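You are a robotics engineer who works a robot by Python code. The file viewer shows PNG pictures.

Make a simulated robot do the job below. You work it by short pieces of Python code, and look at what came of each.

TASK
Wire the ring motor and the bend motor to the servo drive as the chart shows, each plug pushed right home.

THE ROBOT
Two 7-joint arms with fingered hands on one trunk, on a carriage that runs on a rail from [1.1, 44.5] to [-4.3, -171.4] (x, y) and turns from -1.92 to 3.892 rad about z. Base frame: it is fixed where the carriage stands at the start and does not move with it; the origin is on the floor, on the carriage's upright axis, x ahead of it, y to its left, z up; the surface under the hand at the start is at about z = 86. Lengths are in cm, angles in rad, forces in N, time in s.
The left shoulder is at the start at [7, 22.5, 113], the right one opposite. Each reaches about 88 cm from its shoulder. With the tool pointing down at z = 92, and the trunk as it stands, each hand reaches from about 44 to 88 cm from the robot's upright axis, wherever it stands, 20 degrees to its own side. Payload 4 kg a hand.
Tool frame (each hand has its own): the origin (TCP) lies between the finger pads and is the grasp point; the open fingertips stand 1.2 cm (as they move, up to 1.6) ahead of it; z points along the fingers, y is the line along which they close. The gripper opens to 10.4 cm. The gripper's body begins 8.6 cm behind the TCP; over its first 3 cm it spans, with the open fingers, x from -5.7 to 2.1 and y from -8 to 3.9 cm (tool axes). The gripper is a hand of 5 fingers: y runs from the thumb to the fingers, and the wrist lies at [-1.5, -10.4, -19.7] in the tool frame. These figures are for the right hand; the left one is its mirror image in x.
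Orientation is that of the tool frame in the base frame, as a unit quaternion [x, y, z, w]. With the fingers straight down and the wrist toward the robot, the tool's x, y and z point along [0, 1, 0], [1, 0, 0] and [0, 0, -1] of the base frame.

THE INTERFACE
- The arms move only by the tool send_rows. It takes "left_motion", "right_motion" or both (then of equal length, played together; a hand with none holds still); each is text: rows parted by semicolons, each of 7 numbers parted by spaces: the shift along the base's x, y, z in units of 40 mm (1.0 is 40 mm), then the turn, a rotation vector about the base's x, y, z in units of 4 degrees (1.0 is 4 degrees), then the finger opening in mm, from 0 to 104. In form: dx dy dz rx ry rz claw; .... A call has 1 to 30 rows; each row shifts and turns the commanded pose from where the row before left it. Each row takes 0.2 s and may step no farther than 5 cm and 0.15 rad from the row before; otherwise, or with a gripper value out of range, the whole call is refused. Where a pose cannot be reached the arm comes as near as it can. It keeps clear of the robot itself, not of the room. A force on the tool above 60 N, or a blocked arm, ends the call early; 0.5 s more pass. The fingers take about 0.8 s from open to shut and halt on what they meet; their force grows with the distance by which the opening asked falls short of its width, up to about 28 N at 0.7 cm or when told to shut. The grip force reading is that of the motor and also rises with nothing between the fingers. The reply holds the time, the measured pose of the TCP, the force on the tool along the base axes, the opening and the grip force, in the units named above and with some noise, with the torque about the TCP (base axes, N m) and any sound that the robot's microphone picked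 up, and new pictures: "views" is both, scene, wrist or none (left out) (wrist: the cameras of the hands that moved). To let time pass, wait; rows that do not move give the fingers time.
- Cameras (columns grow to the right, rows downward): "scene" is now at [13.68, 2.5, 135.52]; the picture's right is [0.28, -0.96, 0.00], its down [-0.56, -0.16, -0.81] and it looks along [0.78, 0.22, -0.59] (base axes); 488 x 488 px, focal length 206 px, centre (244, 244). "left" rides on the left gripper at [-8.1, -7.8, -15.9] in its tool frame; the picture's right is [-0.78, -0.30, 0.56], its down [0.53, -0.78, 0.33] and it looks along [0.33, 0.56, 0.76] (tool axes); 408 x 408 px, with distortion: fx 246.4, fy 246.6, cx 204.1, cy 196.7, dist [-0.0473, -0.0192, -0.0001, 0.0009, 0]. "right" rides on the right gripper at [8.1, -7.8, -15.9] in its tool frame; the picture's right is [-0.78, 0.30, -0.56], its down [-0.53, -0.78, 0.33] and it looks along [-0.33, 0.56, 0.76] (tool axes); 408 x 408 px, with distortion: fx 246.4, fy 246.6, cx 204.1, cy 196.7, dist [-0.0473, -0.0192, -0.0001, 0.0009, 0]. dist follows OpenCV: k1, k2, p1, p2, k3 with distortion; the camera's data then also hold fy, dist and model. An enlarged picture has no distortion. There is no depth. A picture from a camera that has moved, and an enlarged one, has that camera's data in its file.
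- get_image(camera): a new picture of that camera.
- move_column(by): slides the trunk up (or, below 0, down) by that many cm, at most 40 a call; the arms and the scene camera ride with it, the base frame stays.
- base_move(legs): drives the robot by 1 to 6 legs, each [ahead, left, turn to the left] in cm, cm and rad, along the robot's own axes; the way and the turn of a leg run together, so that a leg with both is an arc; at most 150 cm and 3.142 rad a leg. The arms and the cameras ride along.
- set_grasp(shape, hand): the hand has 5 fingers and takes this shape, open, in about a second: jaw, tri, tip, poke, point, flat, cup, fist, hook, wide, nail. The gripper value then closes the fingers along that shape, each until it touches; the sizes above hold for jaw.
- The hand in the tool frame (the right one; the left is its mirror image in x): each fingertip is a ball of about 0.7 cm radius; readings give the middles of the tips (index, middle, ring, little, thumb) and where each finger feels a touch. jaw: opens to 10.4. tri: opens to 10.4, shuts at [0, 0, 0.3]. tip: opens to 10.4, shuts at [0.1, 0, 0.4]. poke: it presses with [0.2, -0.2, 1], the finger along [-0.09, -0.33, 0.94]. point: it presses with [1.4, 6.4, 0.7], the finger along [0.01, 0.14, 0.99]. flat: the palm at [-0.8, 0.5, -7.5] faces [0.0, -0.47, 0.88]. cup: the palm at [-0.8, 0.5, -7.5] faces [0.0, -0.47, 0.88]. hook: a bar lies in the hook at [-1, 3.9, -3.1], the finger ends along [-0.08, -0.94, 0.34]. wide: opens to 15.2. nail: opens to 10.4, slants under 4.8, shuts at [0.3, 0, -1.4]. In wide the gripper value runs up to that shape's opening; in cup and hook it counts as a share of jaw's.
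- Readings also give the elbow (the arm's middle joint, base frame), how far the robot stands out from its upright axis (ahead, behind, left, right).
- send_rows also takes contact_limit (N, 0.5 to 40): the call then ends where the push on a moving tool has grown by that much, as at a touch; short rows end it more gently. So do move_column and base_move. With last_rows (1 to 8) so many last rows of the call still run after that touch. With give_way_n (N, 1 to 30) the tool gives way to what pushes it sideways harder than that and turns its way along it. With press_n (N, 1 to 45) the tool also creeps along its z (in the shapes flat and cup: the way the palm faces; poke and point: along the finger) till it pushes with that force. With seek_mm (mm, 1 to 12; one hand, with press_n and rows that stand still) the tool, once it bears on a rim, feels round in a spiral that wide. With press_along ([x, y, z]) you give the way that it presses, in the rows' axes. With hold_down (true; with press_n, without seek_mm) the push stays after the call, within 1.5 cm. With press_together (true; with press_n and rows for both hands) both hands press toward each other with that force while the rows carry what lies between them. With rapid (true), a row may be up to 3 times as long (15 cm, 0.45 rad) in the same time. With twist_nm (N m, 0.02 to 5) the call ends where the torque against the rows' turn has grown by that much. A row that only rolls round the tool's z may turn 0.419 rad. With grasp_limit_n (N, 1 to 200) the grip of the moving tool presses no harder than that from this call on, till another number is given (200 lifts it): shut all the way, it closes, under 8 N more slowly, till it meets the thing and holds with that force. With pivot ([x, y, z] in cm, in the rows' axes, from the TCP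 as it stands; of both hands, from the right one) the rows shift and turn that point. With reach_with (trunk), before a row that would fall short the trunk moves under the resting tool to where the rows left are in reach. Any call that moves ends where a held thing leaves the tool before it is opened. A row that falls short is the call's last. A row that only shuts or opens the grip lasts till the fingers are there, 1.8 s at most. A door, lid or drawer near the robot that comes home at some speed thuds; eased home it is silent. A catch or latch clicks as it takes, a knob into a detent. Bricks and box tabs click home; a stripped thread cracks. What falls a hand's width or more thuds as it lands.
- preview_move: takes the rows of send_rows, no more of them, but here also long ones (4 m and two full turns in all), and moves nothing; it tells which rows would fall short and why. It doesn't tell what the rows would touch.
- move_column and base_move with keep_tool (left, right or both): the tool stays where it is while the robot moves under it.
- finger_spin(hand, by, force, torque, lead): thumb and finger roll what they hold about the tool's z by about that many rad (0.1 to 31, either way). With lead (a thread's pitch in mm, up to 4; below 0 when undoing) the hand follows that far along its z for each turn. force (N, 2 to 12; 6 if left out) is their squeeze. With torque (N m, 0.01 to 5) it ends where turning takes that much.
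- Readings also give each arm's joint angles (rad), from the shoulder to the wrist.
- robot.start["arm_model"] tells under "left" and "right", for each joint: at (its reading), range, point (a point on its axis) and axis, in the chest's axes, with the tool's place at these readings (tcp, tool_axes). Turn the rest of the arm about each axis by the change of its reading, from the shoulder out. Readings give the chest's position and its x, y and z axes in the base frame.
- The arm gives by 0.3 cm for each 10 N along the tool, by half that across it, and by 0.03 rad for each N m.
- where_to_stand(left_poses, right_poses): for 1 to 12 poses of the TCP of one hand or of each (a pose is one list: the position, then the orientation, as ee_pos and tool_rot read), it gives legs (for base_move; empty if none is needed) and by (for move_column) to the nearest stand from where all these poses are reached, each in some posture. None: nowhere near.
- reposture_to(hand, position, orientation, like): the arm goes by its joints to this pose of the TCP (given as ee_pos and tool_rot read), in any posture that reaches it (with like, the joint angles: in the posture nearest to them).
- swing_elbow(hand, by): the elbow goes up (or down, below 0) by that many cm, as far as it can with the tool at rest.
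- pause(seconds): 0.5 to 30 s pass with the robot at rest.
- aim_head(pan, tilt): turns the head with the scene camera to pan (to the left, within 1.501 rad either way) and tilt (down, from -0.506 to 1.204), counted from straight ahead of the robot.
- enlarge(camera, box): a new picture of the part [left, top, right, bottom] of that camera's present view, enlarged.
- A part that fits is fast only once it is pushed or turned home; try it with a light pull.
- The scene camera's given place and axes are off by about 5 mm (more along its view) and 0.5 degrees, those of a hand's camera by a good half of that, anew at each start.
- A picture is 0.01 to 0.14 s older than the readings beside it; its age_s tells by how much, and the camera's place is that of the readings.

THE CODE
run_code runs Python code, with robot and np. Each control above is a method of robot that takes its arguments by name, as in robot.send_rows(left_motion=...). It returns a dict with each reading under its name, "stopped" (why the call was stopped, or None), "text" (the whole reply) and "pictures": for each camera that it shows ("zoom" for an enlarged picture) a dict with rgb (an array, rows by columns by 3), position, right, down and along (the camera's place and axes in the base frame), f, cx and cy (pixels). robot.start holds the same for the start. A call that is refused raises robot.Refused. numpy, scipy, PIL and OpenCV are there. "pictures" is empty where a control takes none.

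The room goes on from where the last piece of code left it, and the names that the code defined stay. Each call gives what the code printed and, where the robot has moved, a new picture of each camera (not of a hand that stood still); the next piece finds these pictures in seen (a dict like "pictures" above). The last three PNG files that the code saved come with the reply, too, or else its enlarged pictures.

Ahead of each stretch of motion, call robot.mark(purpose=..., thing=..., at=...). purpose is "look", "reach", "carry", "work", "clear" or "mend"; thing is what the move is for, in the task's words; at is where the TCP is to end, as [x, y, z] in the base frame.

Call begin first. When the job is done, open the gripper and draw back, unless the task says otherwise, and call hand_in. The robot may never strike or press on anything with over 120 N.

Request:
begin()

```text
The code runs in /workdir/runs/start0.
clock: 0.0
left_ee_pos: [40.69, 47.56, 123.73]
left_tool_rot: [0.708, 0.706, 0.0, 0.0]
left_ft_force: [0.2, 0.5, 0.4]
left_torque: [0.0, -0.05, -0.01]
left_width: 10.37
left_grip_force: 0.0
left_shape: jaw
left_fingertips: [[-0.57, 5.88, 0.26], [1.21, 5.89, 0.48], [2.83, 6.02, -0.01], [4.22, 5.73, -1.94], [-0.04, -5.94, 0.26]]
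left_joint angles: [0.115, 1.789, 0.674, 1.7, 1.777, -1.676, 0.265]
left_elbow: [7.73, 55.58, 121.95]
right_ee_pos: [44.74, 6.31, 123.94]
right_tool_rot: [0.707, 0.707, 0.0, -0.001]
right_ft_force: [-0.2, 1.0, -0.2]
right_torque: [0.0, 0.01, 0.0]
right_width: 10.36
right_grip_force: 0.0
right_shape: jaw
right_fingertips: [[0.67, 5.75, 0.27], [-1.07, 5.91, 0.39], [-2.82, 5.91, 0.03], [-4.28, 5.73, -1.93], [0.0, -5.9, 0.25]]
right_joint angles: [2.149, 0.133, -1.25, 1.583, -1.637, 1.883, -1.712]
right_elbow: [34.82, -25.3, 132.12]
trunk travel left (down, up): [-62.5, 31.5]
robot x, y, heading: [0.29, -0.6, 0.002]
stands out: [52.3, 22.8, 66.8, 193.7]
chest position: [0.12, 0.03, 112.94]
chest axes: [[1.0, 0.0, 0.0], [0.0, 1.0, 0.0], [0.0, 0.0, 1.0]]
head pan, tilt: [0.281, 0.628]
at 0 s; pictures: scene, right, left
```

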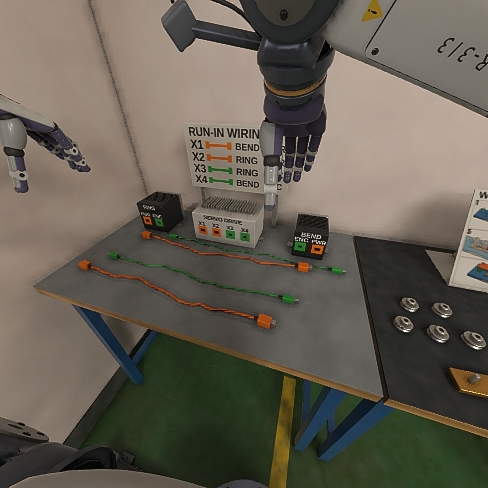

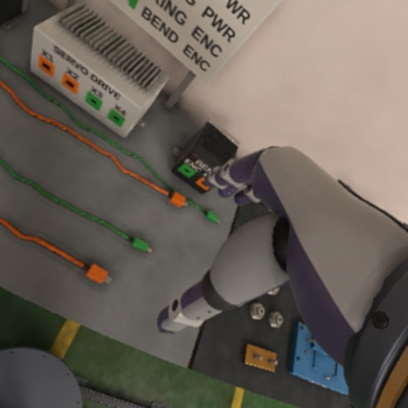

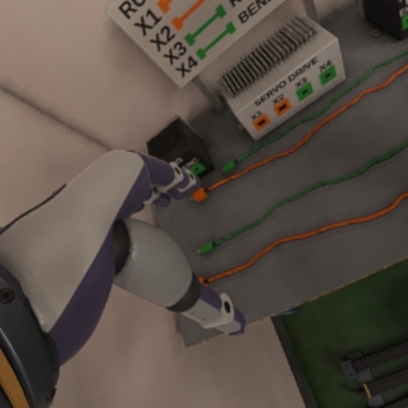

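```python
print(robot.start.keys())
for k,v in robot.start.items():
    if k not in('pictures','text'): print(k, v)
from PIL import Image
def save(p,name):
    Image.fromarray(p['rgb']).save(name)
def show(p):
    print({k:v for k,v in p.items() if k!='rgb'}, p['rgb'].shape)
for k,p in robot.start['pictures'].items(): show(p)
z1=robot.enlarge(camera='scene',box=[170,110,300,240]); show(z1['pictures']['zoom'])
z2=robot.enlarge(camera='scene',box=[125,175,255,305])
z3=robot.enlarge(camera='scene',box=[235,205,365,335])
```

```text
dict_keys(['stopped', 'text', 'clock', 'left_ee_pos', 'left_tool_rot', 'left_ft_force', 'left_torque', 'left_width', 'left_grip_force', 'left_shape', 'left_fingertips', 'left_joint angles', 'left_elbow', 'right_ee_pos', 'right_tool_rot', 'right_ft_force', 'right_torque', 'right_width', 'right_grip_force', 'right_shape', 'right_fingertips', 'right_joint angles', 'right_elbow', 'trunk travel left (down, up)', 'robot x, y, heading', 'stands out', 'chest position', 'chest axes', 'head pan, tilt', 'pictures', 'arm_model'])
stopped None
clock 0.0
left_ee_pos [40.69, 47.56, 123.73]
left_tool_rot [0.708, 0.706, 0.0, 0.0]
left_ft_force [0.2, 0.5, 0.4]
left_torque [0.0, -0.05, -0.01]
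left_width 10.37
left_grip_force 0.0
left_shape jaw
left_fingertips [[-0.57, 5.88, 0.26], [1.21, 5.89, 0.48], [2.83, 6.02, -0.01], [4.22, 5.73, -1.94], [-0.04, -5.94, 0.26]]
left_joint angles [0.115, 1.789, 0.674, 1.7, 1.777, -1.676, 0.265]
left_elbow [7.73, 55.58, 121.95]
right_ee_pos [44.74, 6.31, 123.94]
right_tool_rot [0.707, 0.707, 0.0, -0.001]
right_ft_force [-0.2, 1.0, -0.2]
right_torque [0.0, 0.01, 0.0]
right_width 10.36
right_grip_force 0.0
right_shape jaw
right_fingertips [[0.67, 5.75, 0.27], [-1.07, 5.91, 0.39], [-2.82, 5.91, 0.03], [-4.28, 5.73, -1.93], [0.0, -5.9, 0.25]]
right_joint angles [2.149, 0.133, -1.25, 1.583, -1.637, 1.883, -1.712]
right_elbow [34.82, -25.3, 132.12]
trunk travel left (down, up) [-62.5, 31.5]
robot x, y, heading [0.29, -0.6, 0.002]
stands out [52.3, 22.8, 66.8, 193.7]
chest position [0.12, 0.03, 112.94]
chest axes [[1.0, 0.0, 0.0], [0.0, 1.0, 0.0], [0.0, 0.0, 1.0]]
head pan, tilt [0.281, 0.628]
arm_model {'left': {'at': [0.11537, 1.78931, 0.67457, 1.70065, 1.77622, -1.67621, 0.26459], 'range': [[-1.15192, 2.96706], [-0.40143, 2.56563], [-2.56563, 2.56563], [0.03491, 2.51327], [-2.86234, 2.86234], [-2.00713, 2.00713], [-3.00197, 3.00197]], 'point': [[7.0, 15.5, 0.0], [7.0, 22.5, 0.0], [6.74, 32.46, 2.2], [7.56, 55.42, 8.71], [14.89, 54.65, 16.1], [30.19, 48.98, 30.5], [33.5, 48.98, 26.1]], 'axis': [[0.0, -1.0, 0.0], [0.9934, 0.0, 0.1151], [0.025, -0.9762, -0.2153], [0.7082, 0.1693, -0.6855], [-0.7029, 0.2607, -0.6618], [-0.2097, -0.965, -0.1574], [-0.6019, 0.0005, 0.7986]], 'slides': [False, False, False, False, False, False, False], 'tcp': [40.63, 47.47, 10.77], 'tool_axes': [[0.0009, 1.0, 0.0], [1.0, -0.0009, 0.0001], [0.0001, 0.0, -1.0]]}, 'right': {'at': [2.1492, 0.13247, -1.24983, 1.58319, -1.63677, 1.88304, -1.71199], 'range': [[-1.15192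, 2.96706], [-0.40143, 2.56563], [-2.56563, 2.56563], [0.03491, 2.51327], [-2.86234, 2.86234], [-2.00713, 2.00713], [-3.00197, 3.00197]], 'point': [[7.0, -15.5, 0.0], [7.0, -22.5, 0.0], [15.46, -23.85, 5.53], [35.08, -25.11, 19.09], [35.94, -15.71, 23.52], [34.25, 4.8, 30.61], [37.56, 4.8, 26.22]], 'axis': [[0.0, -1.0, 0.0], [0.5467, 0.0, -0.8373], [0.83, -0.1322, 0.5419], [-0.5537, -0.3127, 0.7717], [-0.0778, 0.9422, 0.326], [-0.7908, 0.1408, -0.5957], [0.6017, 0.0, -0.7987]], 'slides': [False, False, False, False, False, False, False], 'tcp': [44.69, 6.3, 10.89], 'tool_axes': [[0.0001, 1.0, 0.0001], [1.0, -0.0001, -0.0002], [-0.0002, 0.0001, -1.0]]}}
{'position': array([ 13.68,   2.5 , 135.52]), 'right': array([ 0.277 , -0.9609,  0.    ]), 'down': array([-0.565 , -0.1629, -0.8088]), 'along': array([ 0.7772,  0.224 , -0.588 ]), 'f': 206.1, 'cx': 244.0, 'cy': 244.0, 'age_s': 0.036} (488, 488, 3)
{'position': array([ 36.95,  14.32, 139.84]), 'right': array([ 0.2957, -0.7769,  0.556 ]), 'down': array([-0.7773, -0.534 , -0.3327]), 'along': array([ 0.5553, -0.3338, -0.7618]), 'f': 246.4, 'cx': 204.1, 'cy': 196.7, 'fy': 246.6, 'dist': array([-0.0473, -0.0192, -0.0001,  0.0009,  0.    ]), 'model': 'radial', 'age_s': 0.02} (408, 408, 3)
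{'position': array([ 32.68,  39.46, 139.63]), 'right': array([-0.2946, -0.7763, -0.5572]), 'down': array([-0.7767,  0.5342, -0.3336]), 'along': array([ 0.5566,  0.3345, -0.7604]), 'f': 246.4, 'cx': 204.1, 'cy': 196.7, 'fy': 246.6, 'dist': array([-0.0473, -0.0192, -0.0001,  0.0009,  0.    ]), 'model': 'radial', 'age_s': 0.035} (408, 408, 3)
{'position': array([ 13.68,   2.5 , 135.52]), 'right': array([ 0.277 , -0.9609,  0.    ]), 'down': array([-0.565 , -0.1629, -0.8088]), 'along': array([ 0.7772,  0.224 , -0.588 ]), 'f': 773.7, 'cx': 277.8, 'cy': 503.0, 'age_s': 0.036} (488, 488, 3)
at 0 s; pictures: 002_zoom.png, 003_zoom.png, 004_zoom.png
```

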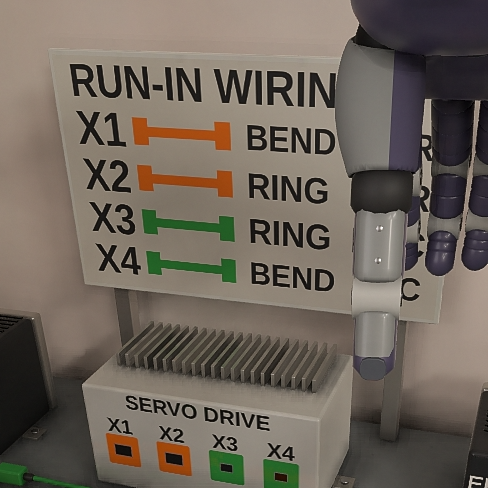

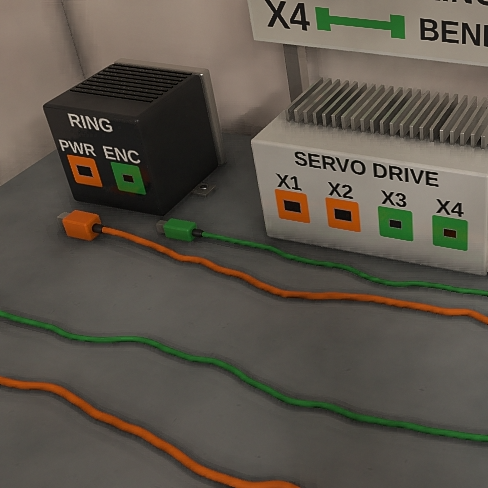

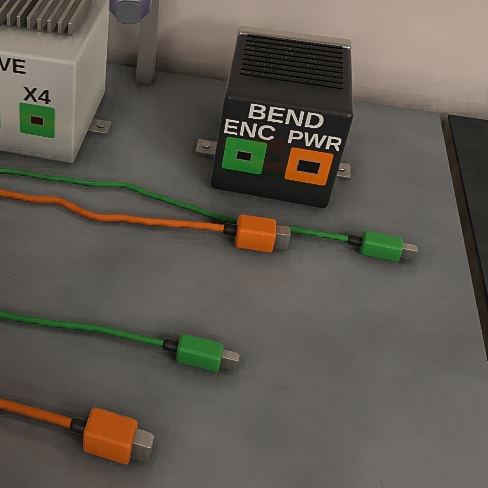

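```python
import cv2, pickle
S0=robot.start['pictures']
def zoom(cam,box,name=None):
    p=robot.enlarge(camera=cam,box=list(box))['pictures']['zoom']
    if name: save(p,name)
    return p
Z={}
Z['r_chart']=zoom('right',[100,0,300,200],'a.png')
Z['r_drive']=zoom('right',[20,20,150,150],'b.png')
Z['l_drive']=zoom('left',[230,20,360,150],'c.png')
```

```text
at 0 s; pictures: a.png, b.png, c.png
```

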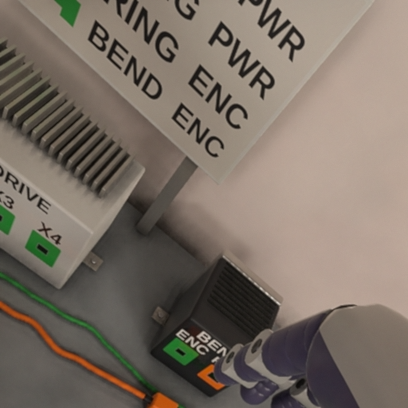

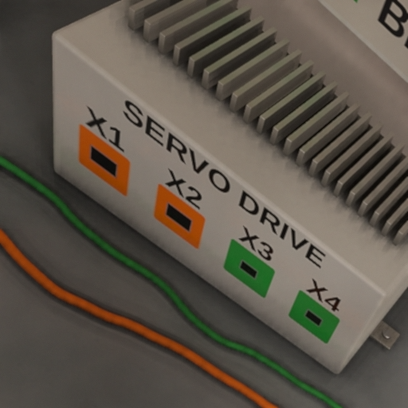

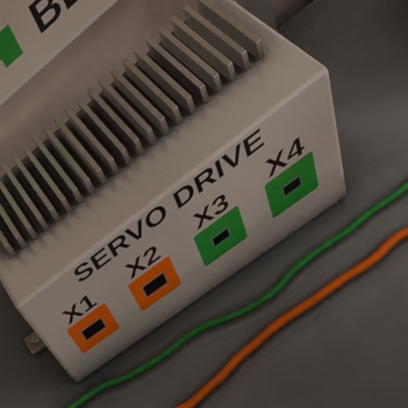

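```python
def ray(p,u,v):
    if 'dist' in p and p.get('dist') is not None:
        K=np.array([[p['f'],0,p['cx']],[0,p.get('fy',p['f']),p['cy']],[0,0,1]])
        x,y=cv2.undistortPoints(np.array([[[u,v]]],float),K,np.array(p['dist'],float))[0,0]
    else:
        x=(u-p['cx'])/p['f']; y=(v-p['cy'])/p.get('fy',p['f'])
    d=x*np.array(p['right'])+y*np.array(p['down'])+np.array(p['along'])
    return np.array(p['position'],float), d/np.linalg.norm(d)
def tri(obs):
    A=np.zeros((3,3));b=np.zeros(3);rs=[]
    for p,u,v in obs:
        o,d=ray(p,u,v);M=np.eye(3)-np.outer(d,d);A+=M;b+=M@o;rs.append((o,M))
    X=np.linalg.solve(A,b)
    return X,[round(float(np.linalg.norm(M@(X-o))),2) for o,M in rs]
def onz(p,u,v,z):
    o,d=ray(p,u,v);return o+d*(z-o[2])/d[2]
def proj(p,X):
    X=np.array(X,float)-np.array(p['position']);x=X@p['right'];y=X@p['down'];z=X@p['along']
    x/=z;y/=z
    if p.get('dist') is not None:
        k1,k2,p1,p2,k3=p['dist'];r2=x*x+y*y;g=1+k1*r2+k2*r2*r2+k3*r2**3
        x,y=x*g+2*p1*x*y+p2*(r2+2*x*x), y*g+p1*(r2+2*y*y)+2*p2*x*y
    return np.array([p['cx']+p['f']*x,p['cy']+p.get('fy',p['f'])*y])
def blobs(p,col,minA=30):
    hsv=cv2.cvtColor(p['rgb'],cv2.COLOR_RGB2HSV)
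    h,s,v=hsv[...,0],hsv[...,1],hsv[...,2]
    m=((h>3)&(h<22)&(s>150)&(v>60)) if col=='o' else ((h>45)&(h<85)&(s>100)&(v>40))
    return m
def up(p,name,k=2):
    im=Image.fromarray(p['rgb']); im.resize((im.width*k,im.height*k),Image.BICUBIC).save(name)
Z['s_drive']=zoom('scene',[185,185,267,267]); up(Z['s_drive'],'a.png')
Z['s_ring']=zoom('scene',[120,180,202,262]); up(Z['s_ring'],'b.png')
Z['s_bend']=zoom('scene',[275,205,357,287]); up(Z['s_bend'],'c.png')
```

```text
at 0 s; pictures: a.png, b.png, c.png
```

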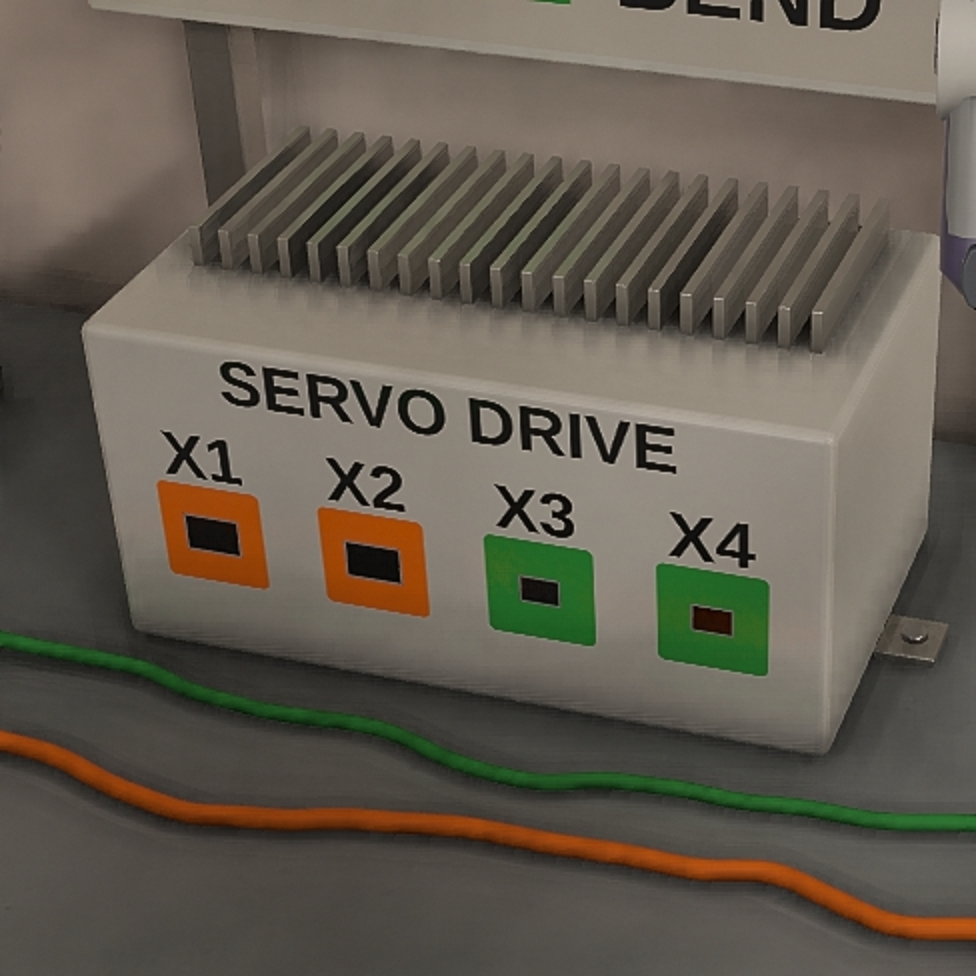

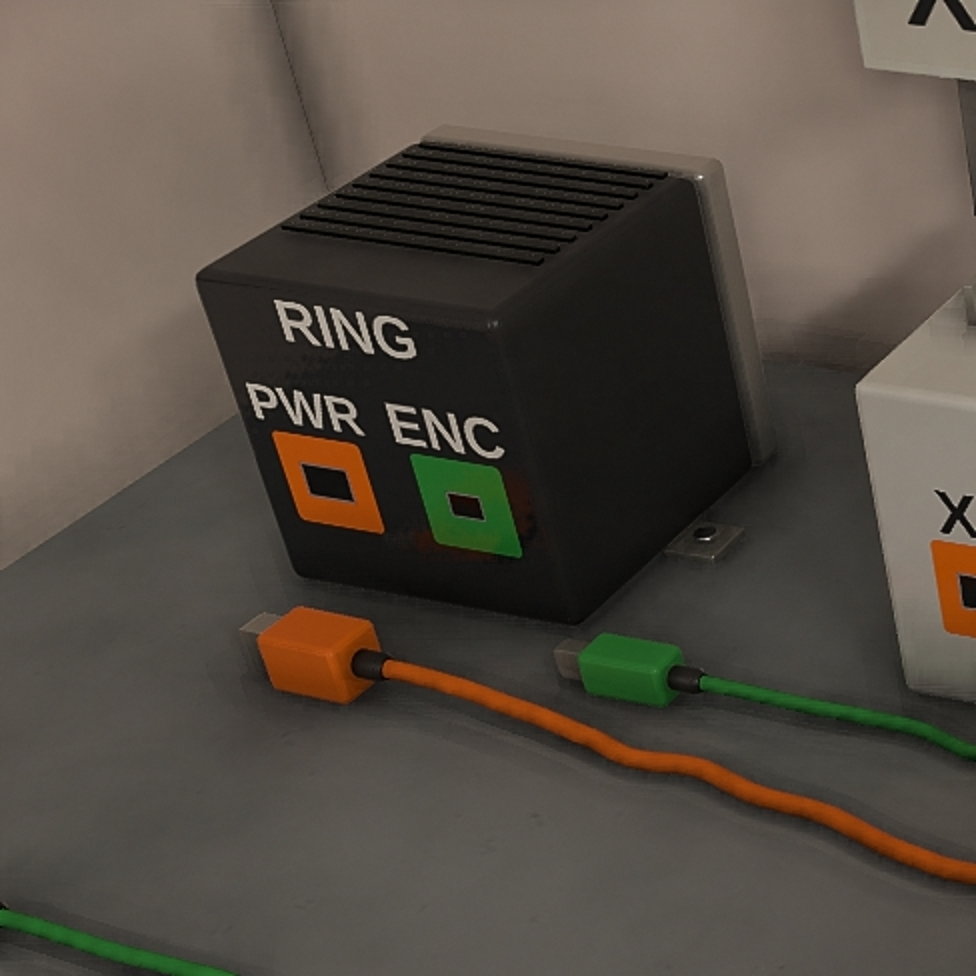

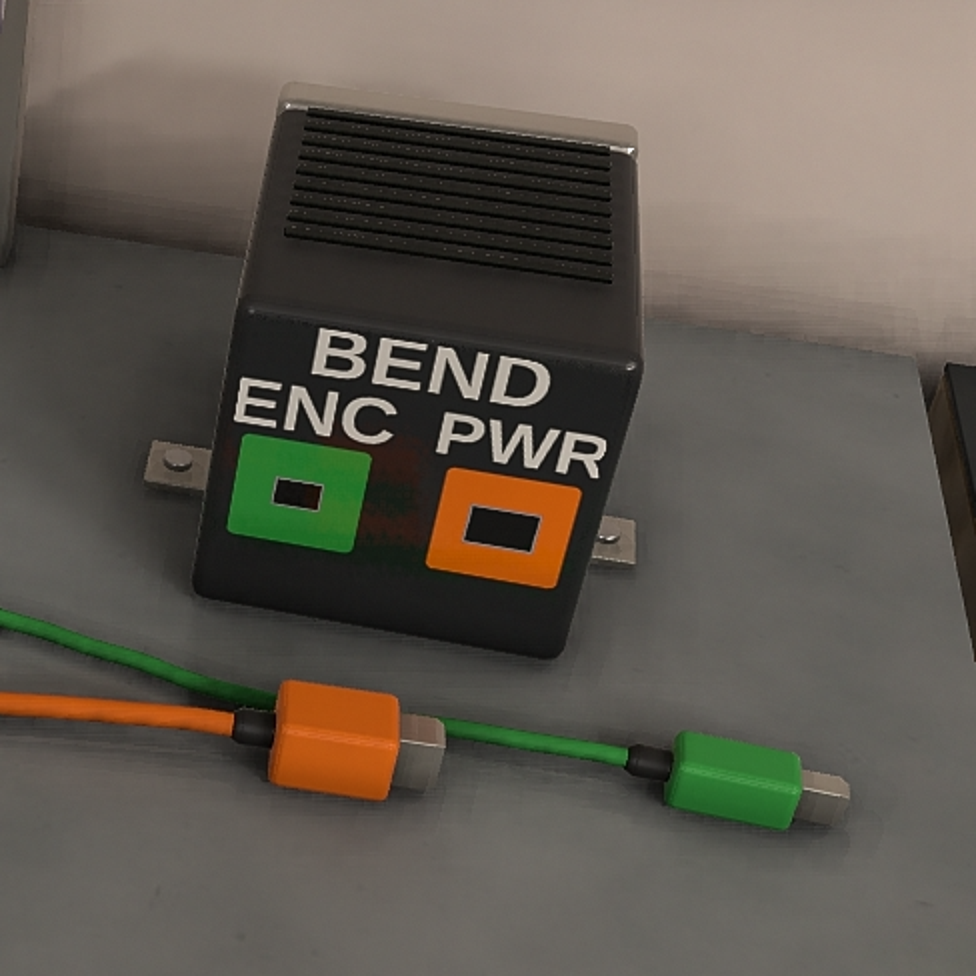

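```python
Z['r_bend']=zoom('right',[165,150,235,220]); up(Z['r_bend'],'a.png')
Z['l_ring']=zoom('left',[170,140,245,215]); up(Z['l_ring'],'b.png')
Z['r_p']=zoom('right',[75,220,160,305]); up(Z['r_p'],'c.png')
```

```text
at 0 s; pictures: a.png, b.png, c.png
```

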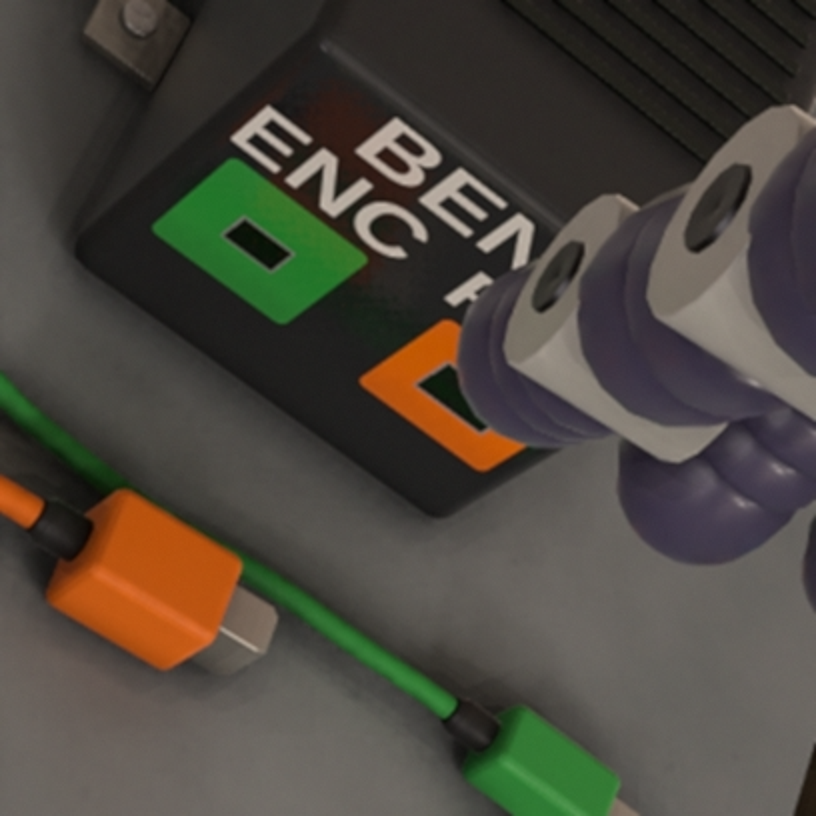

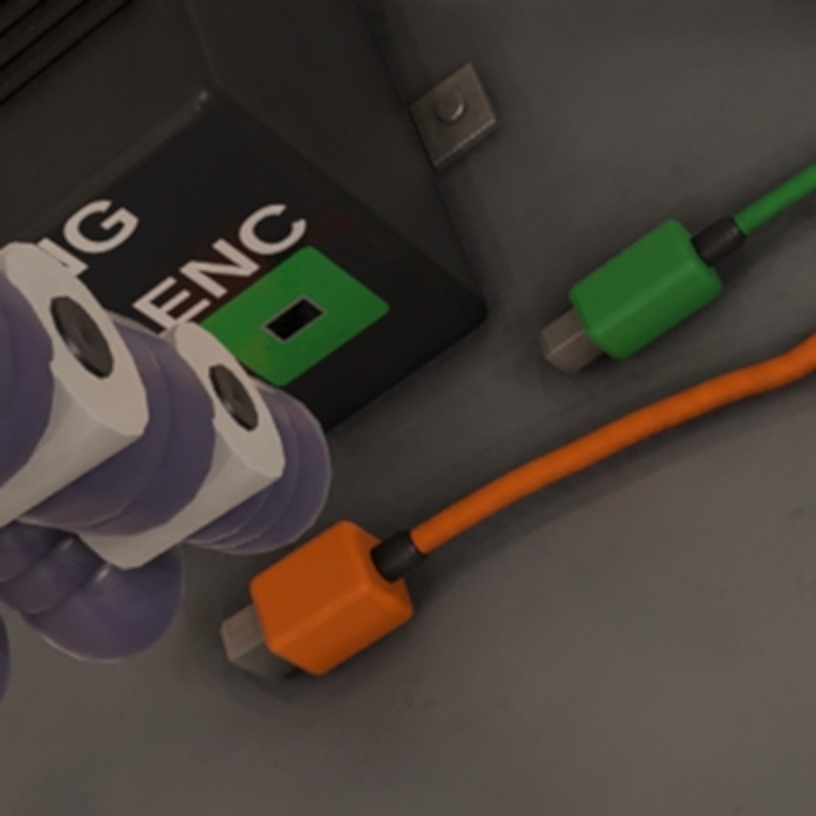

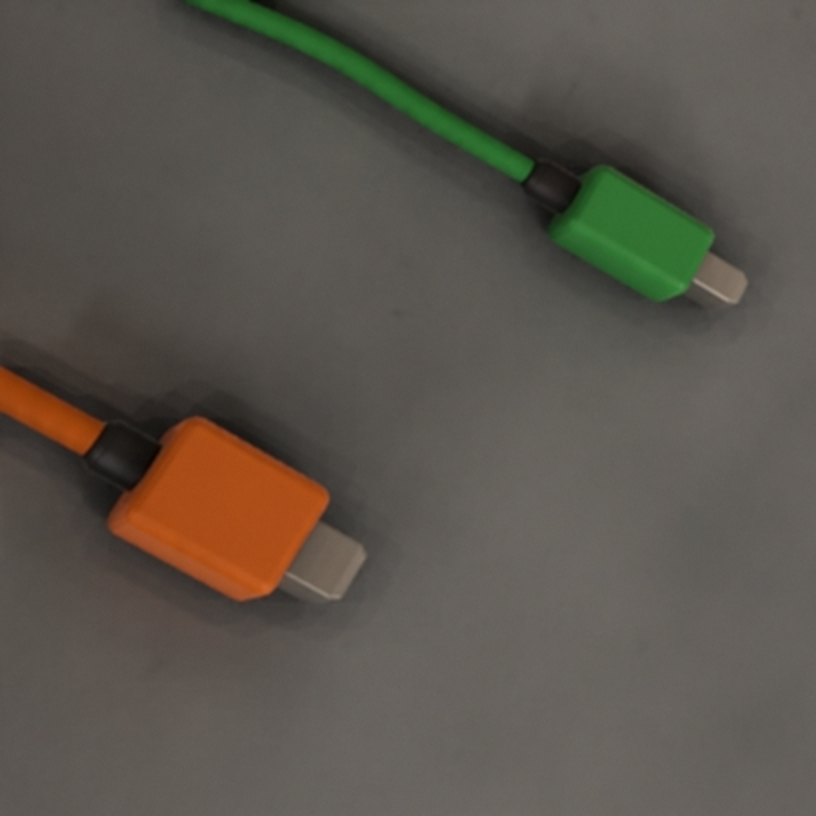

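```python
Z['s_pl']=zoom('scene',[62,222,144,304]); up(Z['s_pl'],'a.png')
Z['s_pr']=zoom('scene',[235,270,317,352]); up(Z['s_pr'],'b.png')
Z['l_p']=zoom('left',[175,225,255,305]); up(Z['l_p'],'c.png')
```

```text
at 0 s; pictures: a.png, b.png, c.png
```

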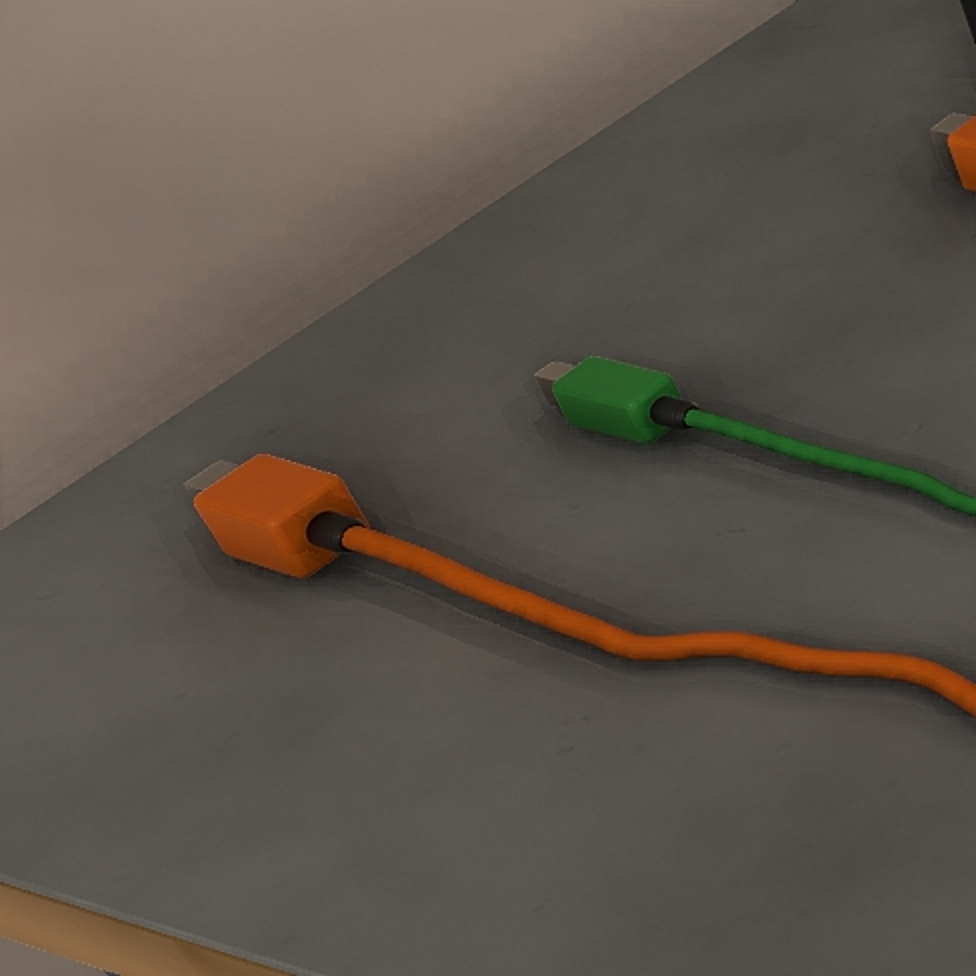

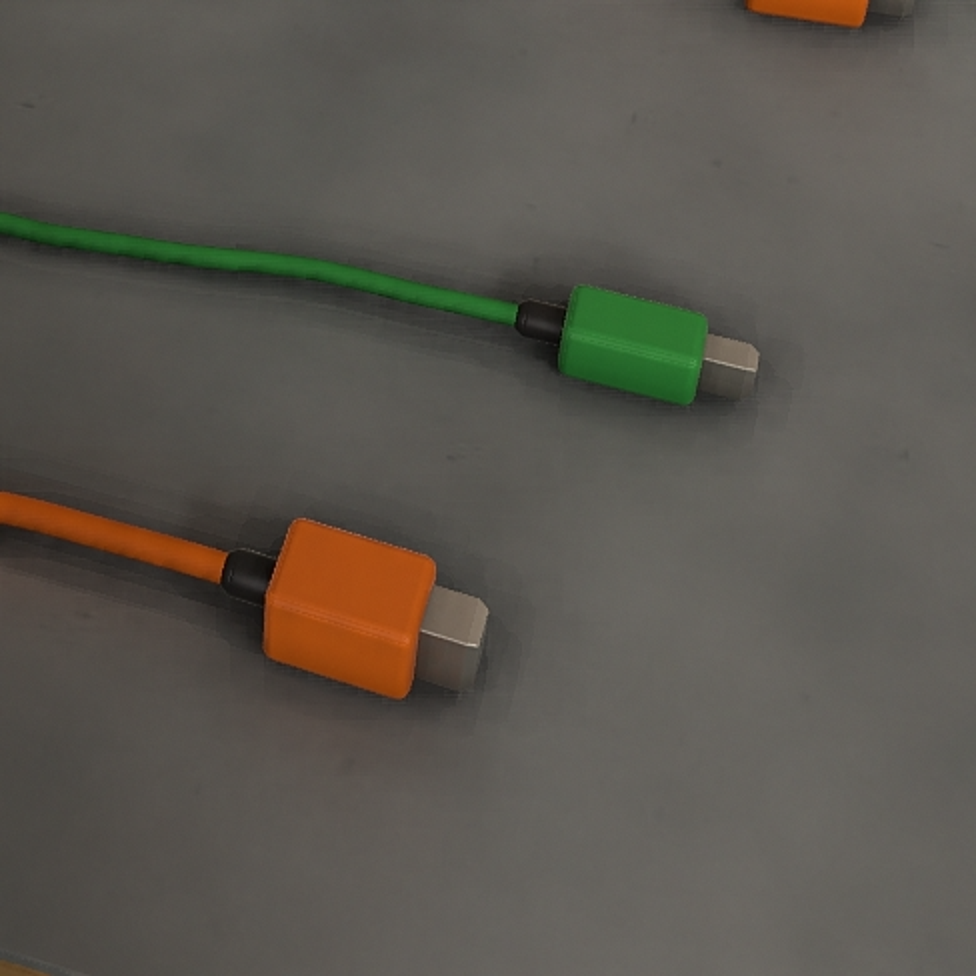

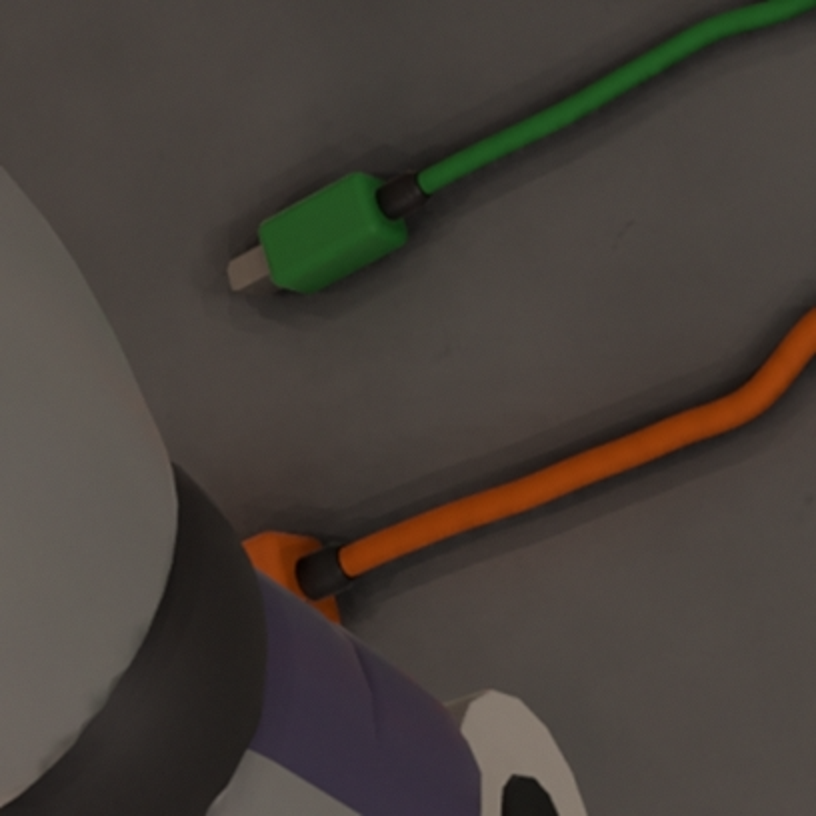

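```python
np.set_printoptions(precision=2,suppress=True,linewidth=160)
def T(*obs,k=2):
    return tri([(Z[n],u/kk,v/kk) for n,u,v,kk in [(o+(k,))[:4] for o in obs]])
pts={
'X1':[('s_drive',213,536),('r_drive',103.5,161,1),('l_drive',93,329,1)],
'X2':[('s_drive',374,563),('r_drive',179,217,1),('l_drive',155,285,1)],
'X3':[('s_drive',540,591),('r_drive',249,269,1),('l_drive',220.5,236,1)],
'X4':[('s_drive',712,621),('r_drive',314,318,1),('l_drive',292,186,1)],
'BENC':[('s_bend',297,494),('r_bend',258,244)],
'RENC':[('s_ring',466,507),('l_ring',292,319)],
'drvTL':[('s_drive',84,328),('r_drive',53,33,1),('l_drive',20,306,1)],
'drvBR':[('s_drive',826,755),('r_drive',338,374,1),('l_drive',346,196,1)],
'drvBL':[('s_drive',134,630),('r_drive',55,172,1),('l_drive',77,381,1)],
'drvTR':[('s_drive',832,440),('r_drive',388,293,1),('l_drive',327,69,1)],
'O2R boot':[('s_pr',224,568),('r_p',93,440)],
'G2R boot':[('s_pr',518,315),('r_p',527,171)],
'O2R n1':[('s_pr',476,646),('r_p',339,598)],
'O2R n2':[('s_pr',487,603),('r_p',365,553)],
'O1R boot':[('s_bend',233,723),('r_bend',38,514)],
'G1R boot':[('s_bend',628,756),('r_bend',452,712)],
'O1L boot':[('s_ring',384,668),('l_ring',420,541)],
'G1L boot':[('s_ring',701,683),('l_ring',740,225)],
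'G2L boot':[('s_pl',688,417),('l_p',424,184)],
'O2L boot':[('s_pl',346,538),('l_p',346,562)],
}
P={}
for n,o in pts.items():
    X,r=T(*o);P[n]=X;print(n,X,r)
```

```text
X1 [77.65 38.94 90.62] [0.48, 0.52, 0.14]
X2 [77.43 32.85 90.68] [0.44, 0.47, 0.17]
X3 [77.25 26.79 90.79] [0.37, 0.42, 0.1]
X4 [77.01 20.75 90.82] [0.32, 0.35, 0.12]
BENC [76.46 -0.21 90.98] [0.22, 0.22]
RENC [79.14 60.49 89.57] [0.24, 0.24]
drvTL [77.72 42.65 98.11] [0.49, 0.59, 0.19]
drvBR [77.12 16.86 85.98] [0.38, 0.33, 0.25]
drvBL [77.76 42.7  85.89] [0.49, 0.49, 0.09]
drvTR [77.25 16.87 98.16] [0.16, 0.31, 0.19]
O2R boot [45.57  9.38 87.69] [0.38, 0.38]
G2R boot [54.84  4.12 87.2 ] [0.35, 0.35]
O2R n1 [44.66  3.64 88.53] [0.34, 0.34]
O2R n2 [45.63  3.6  88.67] [0.37, 0.37]
O1R boot [69.6   0.65 87.41] [0.26, 0.26]
G1R boot [ 71.21 -10.32  87.48] [0.24, 0.24]
O1L boot [73.23 60.81 86.15] [0.25, 0.25]
G1L boot [75.83 49.51 85.92] [0.23, 0.23]
G2L boot [58.01 64.33 85.75] [0.4, 0.4]
O2L boot [50.32 69.65 86.03] [0.43, 0.43]
at 0 s; pictures: none, as the robot has not moved
```

```python
from scipy.spatial.transform import Rotation as Rot
from scipy.optimize import least_squares
from scipy.spatial import ConvexHull
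from scipy import ndimage
CUR=dict(S0)
def zoom_at(cam,X,half=None,cur=None):
    p=(cur or CUR)[cam]; u,v=proj(p,X); W=p['rgb'].shape[0]
    half=half or (41 if cam=='scene' else 34)
    u=int(round(min(max(u,half),W-half)));v=int(round(min(max(v,half),W-half)))
    z=zoom(cam,[u-half,v-half,u+half,v+half]); z['cam']=cam
    return z
plug0={'O1L':[73.3,63.3,87.2],'G1L':[75.9,52,86.9],'G2L':[58.4,66.8,86.9],'O2L':[50.6,72,87.2],
       'O1R':[69.6,-1.9,87.4],'G1R':[71,-12.8,87.2],'G2R':[54.4,1.7,87.1],'O2R':[45.3,6.9,87.5]}
PZ={}
for n,X in plug0.items():
    for cam in ['scene','left' if n[-1]=='L' else 'right']:
        PZ[n,cam]=zoom_at(cam,X)
def crop(p,X,r=100,k=3):
    u,v=proj(p,X);u=int(u);v=int(v)
    im=Image.fromarray(p['rgb']).crop((u-r,v-r,u+r,v+r)).resize((k*2*r,k*2*r),Image.BICUBIC)
    return np.array(im)
def gam(a,g=0.7): return (255*(a/255.)**g).astype(np.uint8)
def grid(ims,nc):
    h=max(i.shape[0] for i in ims);w=max(i.shape[1] for i in ims);nr=-(-len(ims)//nc)
    G=np.zeros((nr*h,nc*w,3),np.uint8)
    for i,a in enumerate(ims): G[i//nc*h:i//nc*h+a.shape[0],i%nc*w:i%nc*w+a.shape[1]]=a
    return G
Image.fromarray(gam(grid([crop(PZ[n,c],plug0[n],70,3) for c in['scene','left'] for n in ['O1L','G1L','G2L','O2L']],4))).save('a.png')
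Image.fromarray(gam(grid([crop(PZ[n,c],plug0[n],70,3) for c in['scene','right'] for n in ['O1R','G1R','G2R','O2R']],4))).save('b.png')
```

```text
at 0 s; pictures: a.png, b.png
```

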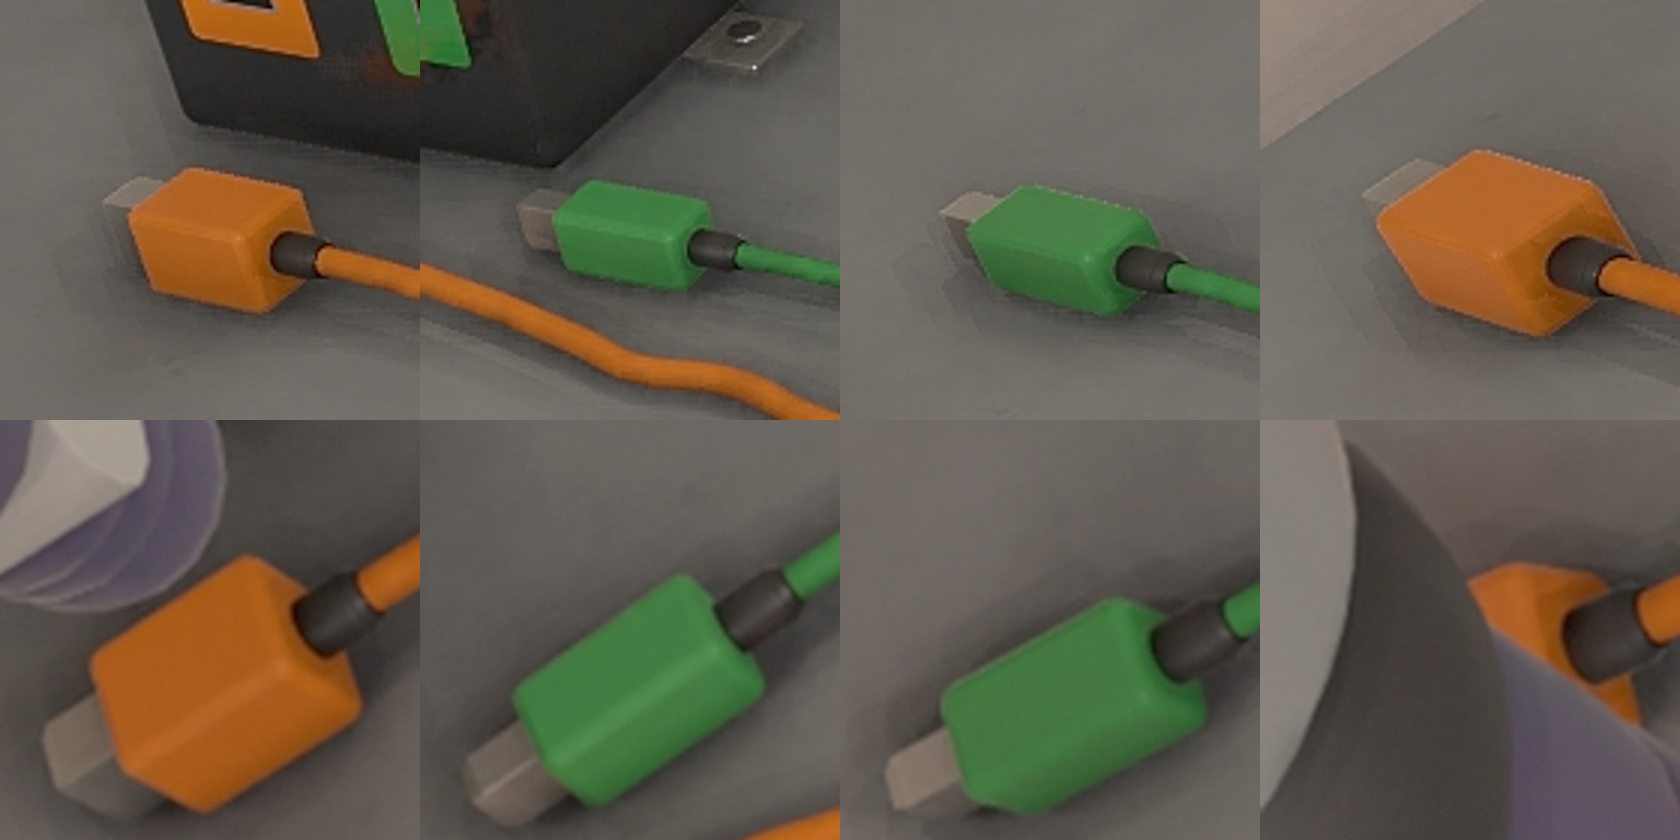

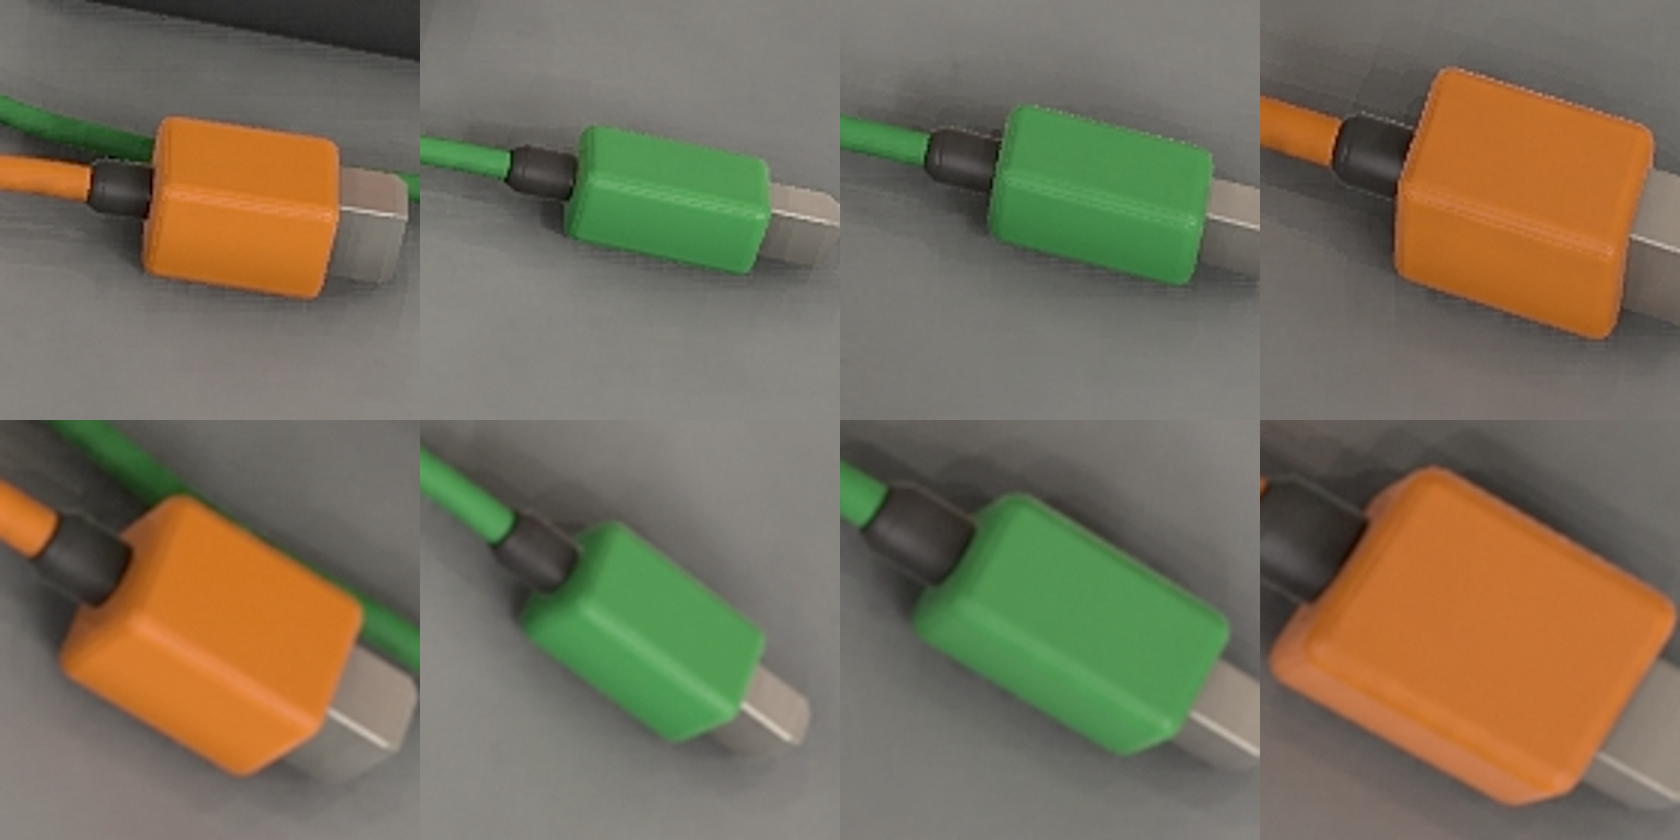

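```python
def chroma(rgb,col):
    a=cv2.GaussianBlur(rgb.astype(np.float32),(0,0),0.6);R,G,B=a[...,0],a[...,1],a[...,2]
    return (R-B)/(R+G+B+20) if col=='o' else (G-0.5*(R+B)-0.5*np.abs(R-B)*(R>B))/(R+G+B+20)
def contour(p,X,col,holes=False,thr=None,uv=None,open_px=0):
    c=chroma(p['rgb'],col);k=3
    c=cv2.resize(c,None,fx=k,fy=k,interpolation=cv2.INTER_CUBIC)
    u,v=proj(p,X) if uv is None else uv
    t0=0.3 if col=='o' else 0.14
    lab,n=ndimage.label(c>t0)
    ys,xs=np.nonzero(lab)
    if len(ys)==0: return None
    sizes=np.bincount(lab.ravel());ok=sizes[lab[ys,xs]]>200*k*k
    ys,xs=ys[ok],xs[ok]
    i=np.argmin((xs-u*k)**2+(ys-v*k)**2);m=lab==lab[ys[i],xs[i]]
    inside=np.median(c[m]);ring=ndimage.binary_dilation(m,iterations=8*k)&~ndimage.binary_dilation(m,iterations=4*k)
    t=thr or 0.5*(inside+np.median(c[ring]))
    m2=(c>t)&ndimage.binary_dilation(m,iterations=3*k)
    if open_px: m2=cv2.morphologyEx(m2.astype(np.uint8),cv2.MORPH_OPEN,cv2.getStructuringElement(cv2.MORPH_ELLIPSE,(open_px*k,open_px*k)))>0
    cs,h=cv2.findContours(m2.astype(np.uint8),cv2.RETR_CCOMP,cv2.CHAIN_APPROX_NONE)
    o=max(range(len(cs)),key=lambda j:cv2.contourArea(cs[j]))
    out=(cs[o][:,0,:]+0.5)/k
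    out=out[::max(1,len(out)//80)]
    if holes:
        hs=[j for j in range(len(cs)) if h[0][j][3]==o]
        if not hs: return out,None
        hh=(cs[max(hs,key=lambda j:cv2.contourArea(cs[j]))][:,0,:]+0.5)/k
        return out,hh[::max(1,len(hh)//40)]
    return out
def camR(p): return np.array([p['right'],p['down'],p['along']],float).T
def corr(p,d):
    R=camR(p);U,_,Vt=np.linalg.svd(R);R=U@Vt
    q=dict(p);q['position']=np.array(p['position'])+R@d[:3];R2=R@Rot.from_rotvec(d[3:]).as_matrix()
    q['right'],q['down'],q['along']=R2.T
    return q
def projN(p,X):
    Y=(np.asarray(X,float)-p['position'])@camR(p)
    x=Y[:,0]/Y[:,2];y=Y[:,1]/Y[:,2]
    if p.get('dist') is not None:
        k1,k2,p1,p2,k3=p['dist'];r2=x*x+y*y;g=1+k1*r2+k2*r2*r2+k3*r2**3
        x,y=x*g+2*p1*x*y+p2*(r2+2*x*x), y*g+p1*(r2+2*y*y)+2*p2*x*y
    return np.c_[p['cx']+p['f']*x,p['cy']+p.get('fy',p['f'])*y]
def sdist(poly,pts):
    h=ConvexHull(poly);return (pts@h.equations[:,:2].T+h.equations[:,2]).max(1)
_s=np.array([[np.cos(a)*np.cos(b),np.sin(a)*np.cos(b),np.sin(b)] for a in np.linspace(0,np.pi/2,4) for b in np.linspace(0,np.pi/2,4)[:-1]]+[[0,0,1]])
SG=np.array([[i,j,k] for i in(-1,1) for j in(-1,1) for k in(-1,1)])
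def rbox(d,r): return np.concatenate([s*(np.array(d)/2-r+r*_s) for s in SG])
def rrect(w,h,r):
    a=np.linspace(0,np.pi/2,4)
    return np.array([[0,i*(w/2-r+r*np.cos(t)),j*(h/2-r+r*np.sin(t))] for i in(-1,1) for j in(-1,1) for t in a])
def Rz(a): return Rot.from_rotvec([0,0,a]).as_matrix()
PC={}
for (n,cam),p in PZ.items():
    if (n,cam)==('O2L','left'): continue
    PC[n,cam]=contour(p,plug0[n],n[0].lower())
sock0={'X1':P['X1'],'X2':P['X2'],'X3':P['X3'],'X4':P['X4'],'BE':P['BENC'],'BP':P['BENC']+[-.1,-6,0],'RE':P['RENC'],'RP':P['RENC']+[.1,6,0]}
scol={'X1':'o','X2':'o','X3':'g','X4':'g','BE':'g','BP':'o','RE':'g','RP':'o'}
SOBS=[]
for n,X in sock0.items():
    cams=['scene']+({'X1':['left','right'],'X2':['left','right'],'X3':['left','right'],'X4':['left','right'],'BE':['right','left'],'RE':['left']}.get(n,[]))
    for cam in cams:
        u,v=proj(CUR[cam],X)
        if not(10<u<CUR[cam]['rgb'].shape[0]-10 and 10<v<CUR[cam]['rgb'].shape[0]-10): print('skip',n,cam);continue
        p=zoom_at(cam,X);o,h=contour(p,X,scol[n],True);SOBS.append((n,cam,p,o,h))
def draw(p,sets,X,r=70,k=3):
    u,v=proj(p,X);u=int(u);v=int(v)
    im=np.ascontiguousarray(gam(crop(p,X,r,k)))
    for pts,colr,line in sets:
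        if pts is None: continue
        q=(pts-[u-r,v-r])*k
        if line:
            q=q[ConvexHull(q).vertices];cv2.polylines(im,[(q*16).astype(np.int32)],True,colr,1,cv2.LINE_AA,4)
        else:
            for a in q: cv2.circle(im,(int(a[0]),int(a[1])),1,colr,-1)
    return im
Image.fromarray(grid([draw(p,[(o,(255,255,0),0),(h,(0,255,255),0)],sock0[n],70,2) for n,cam,p,o,h in SOBS],6)).save('a.png')
Image.fromarray(grid([draw(PZ[k],[(c,(255,255,0),0)],plug0[k[0]],80,2) for k,c in PC.items()],5)).save('b.png')
```

```text
skip BE left
at 0 s; pictures: a.png, b.png
```

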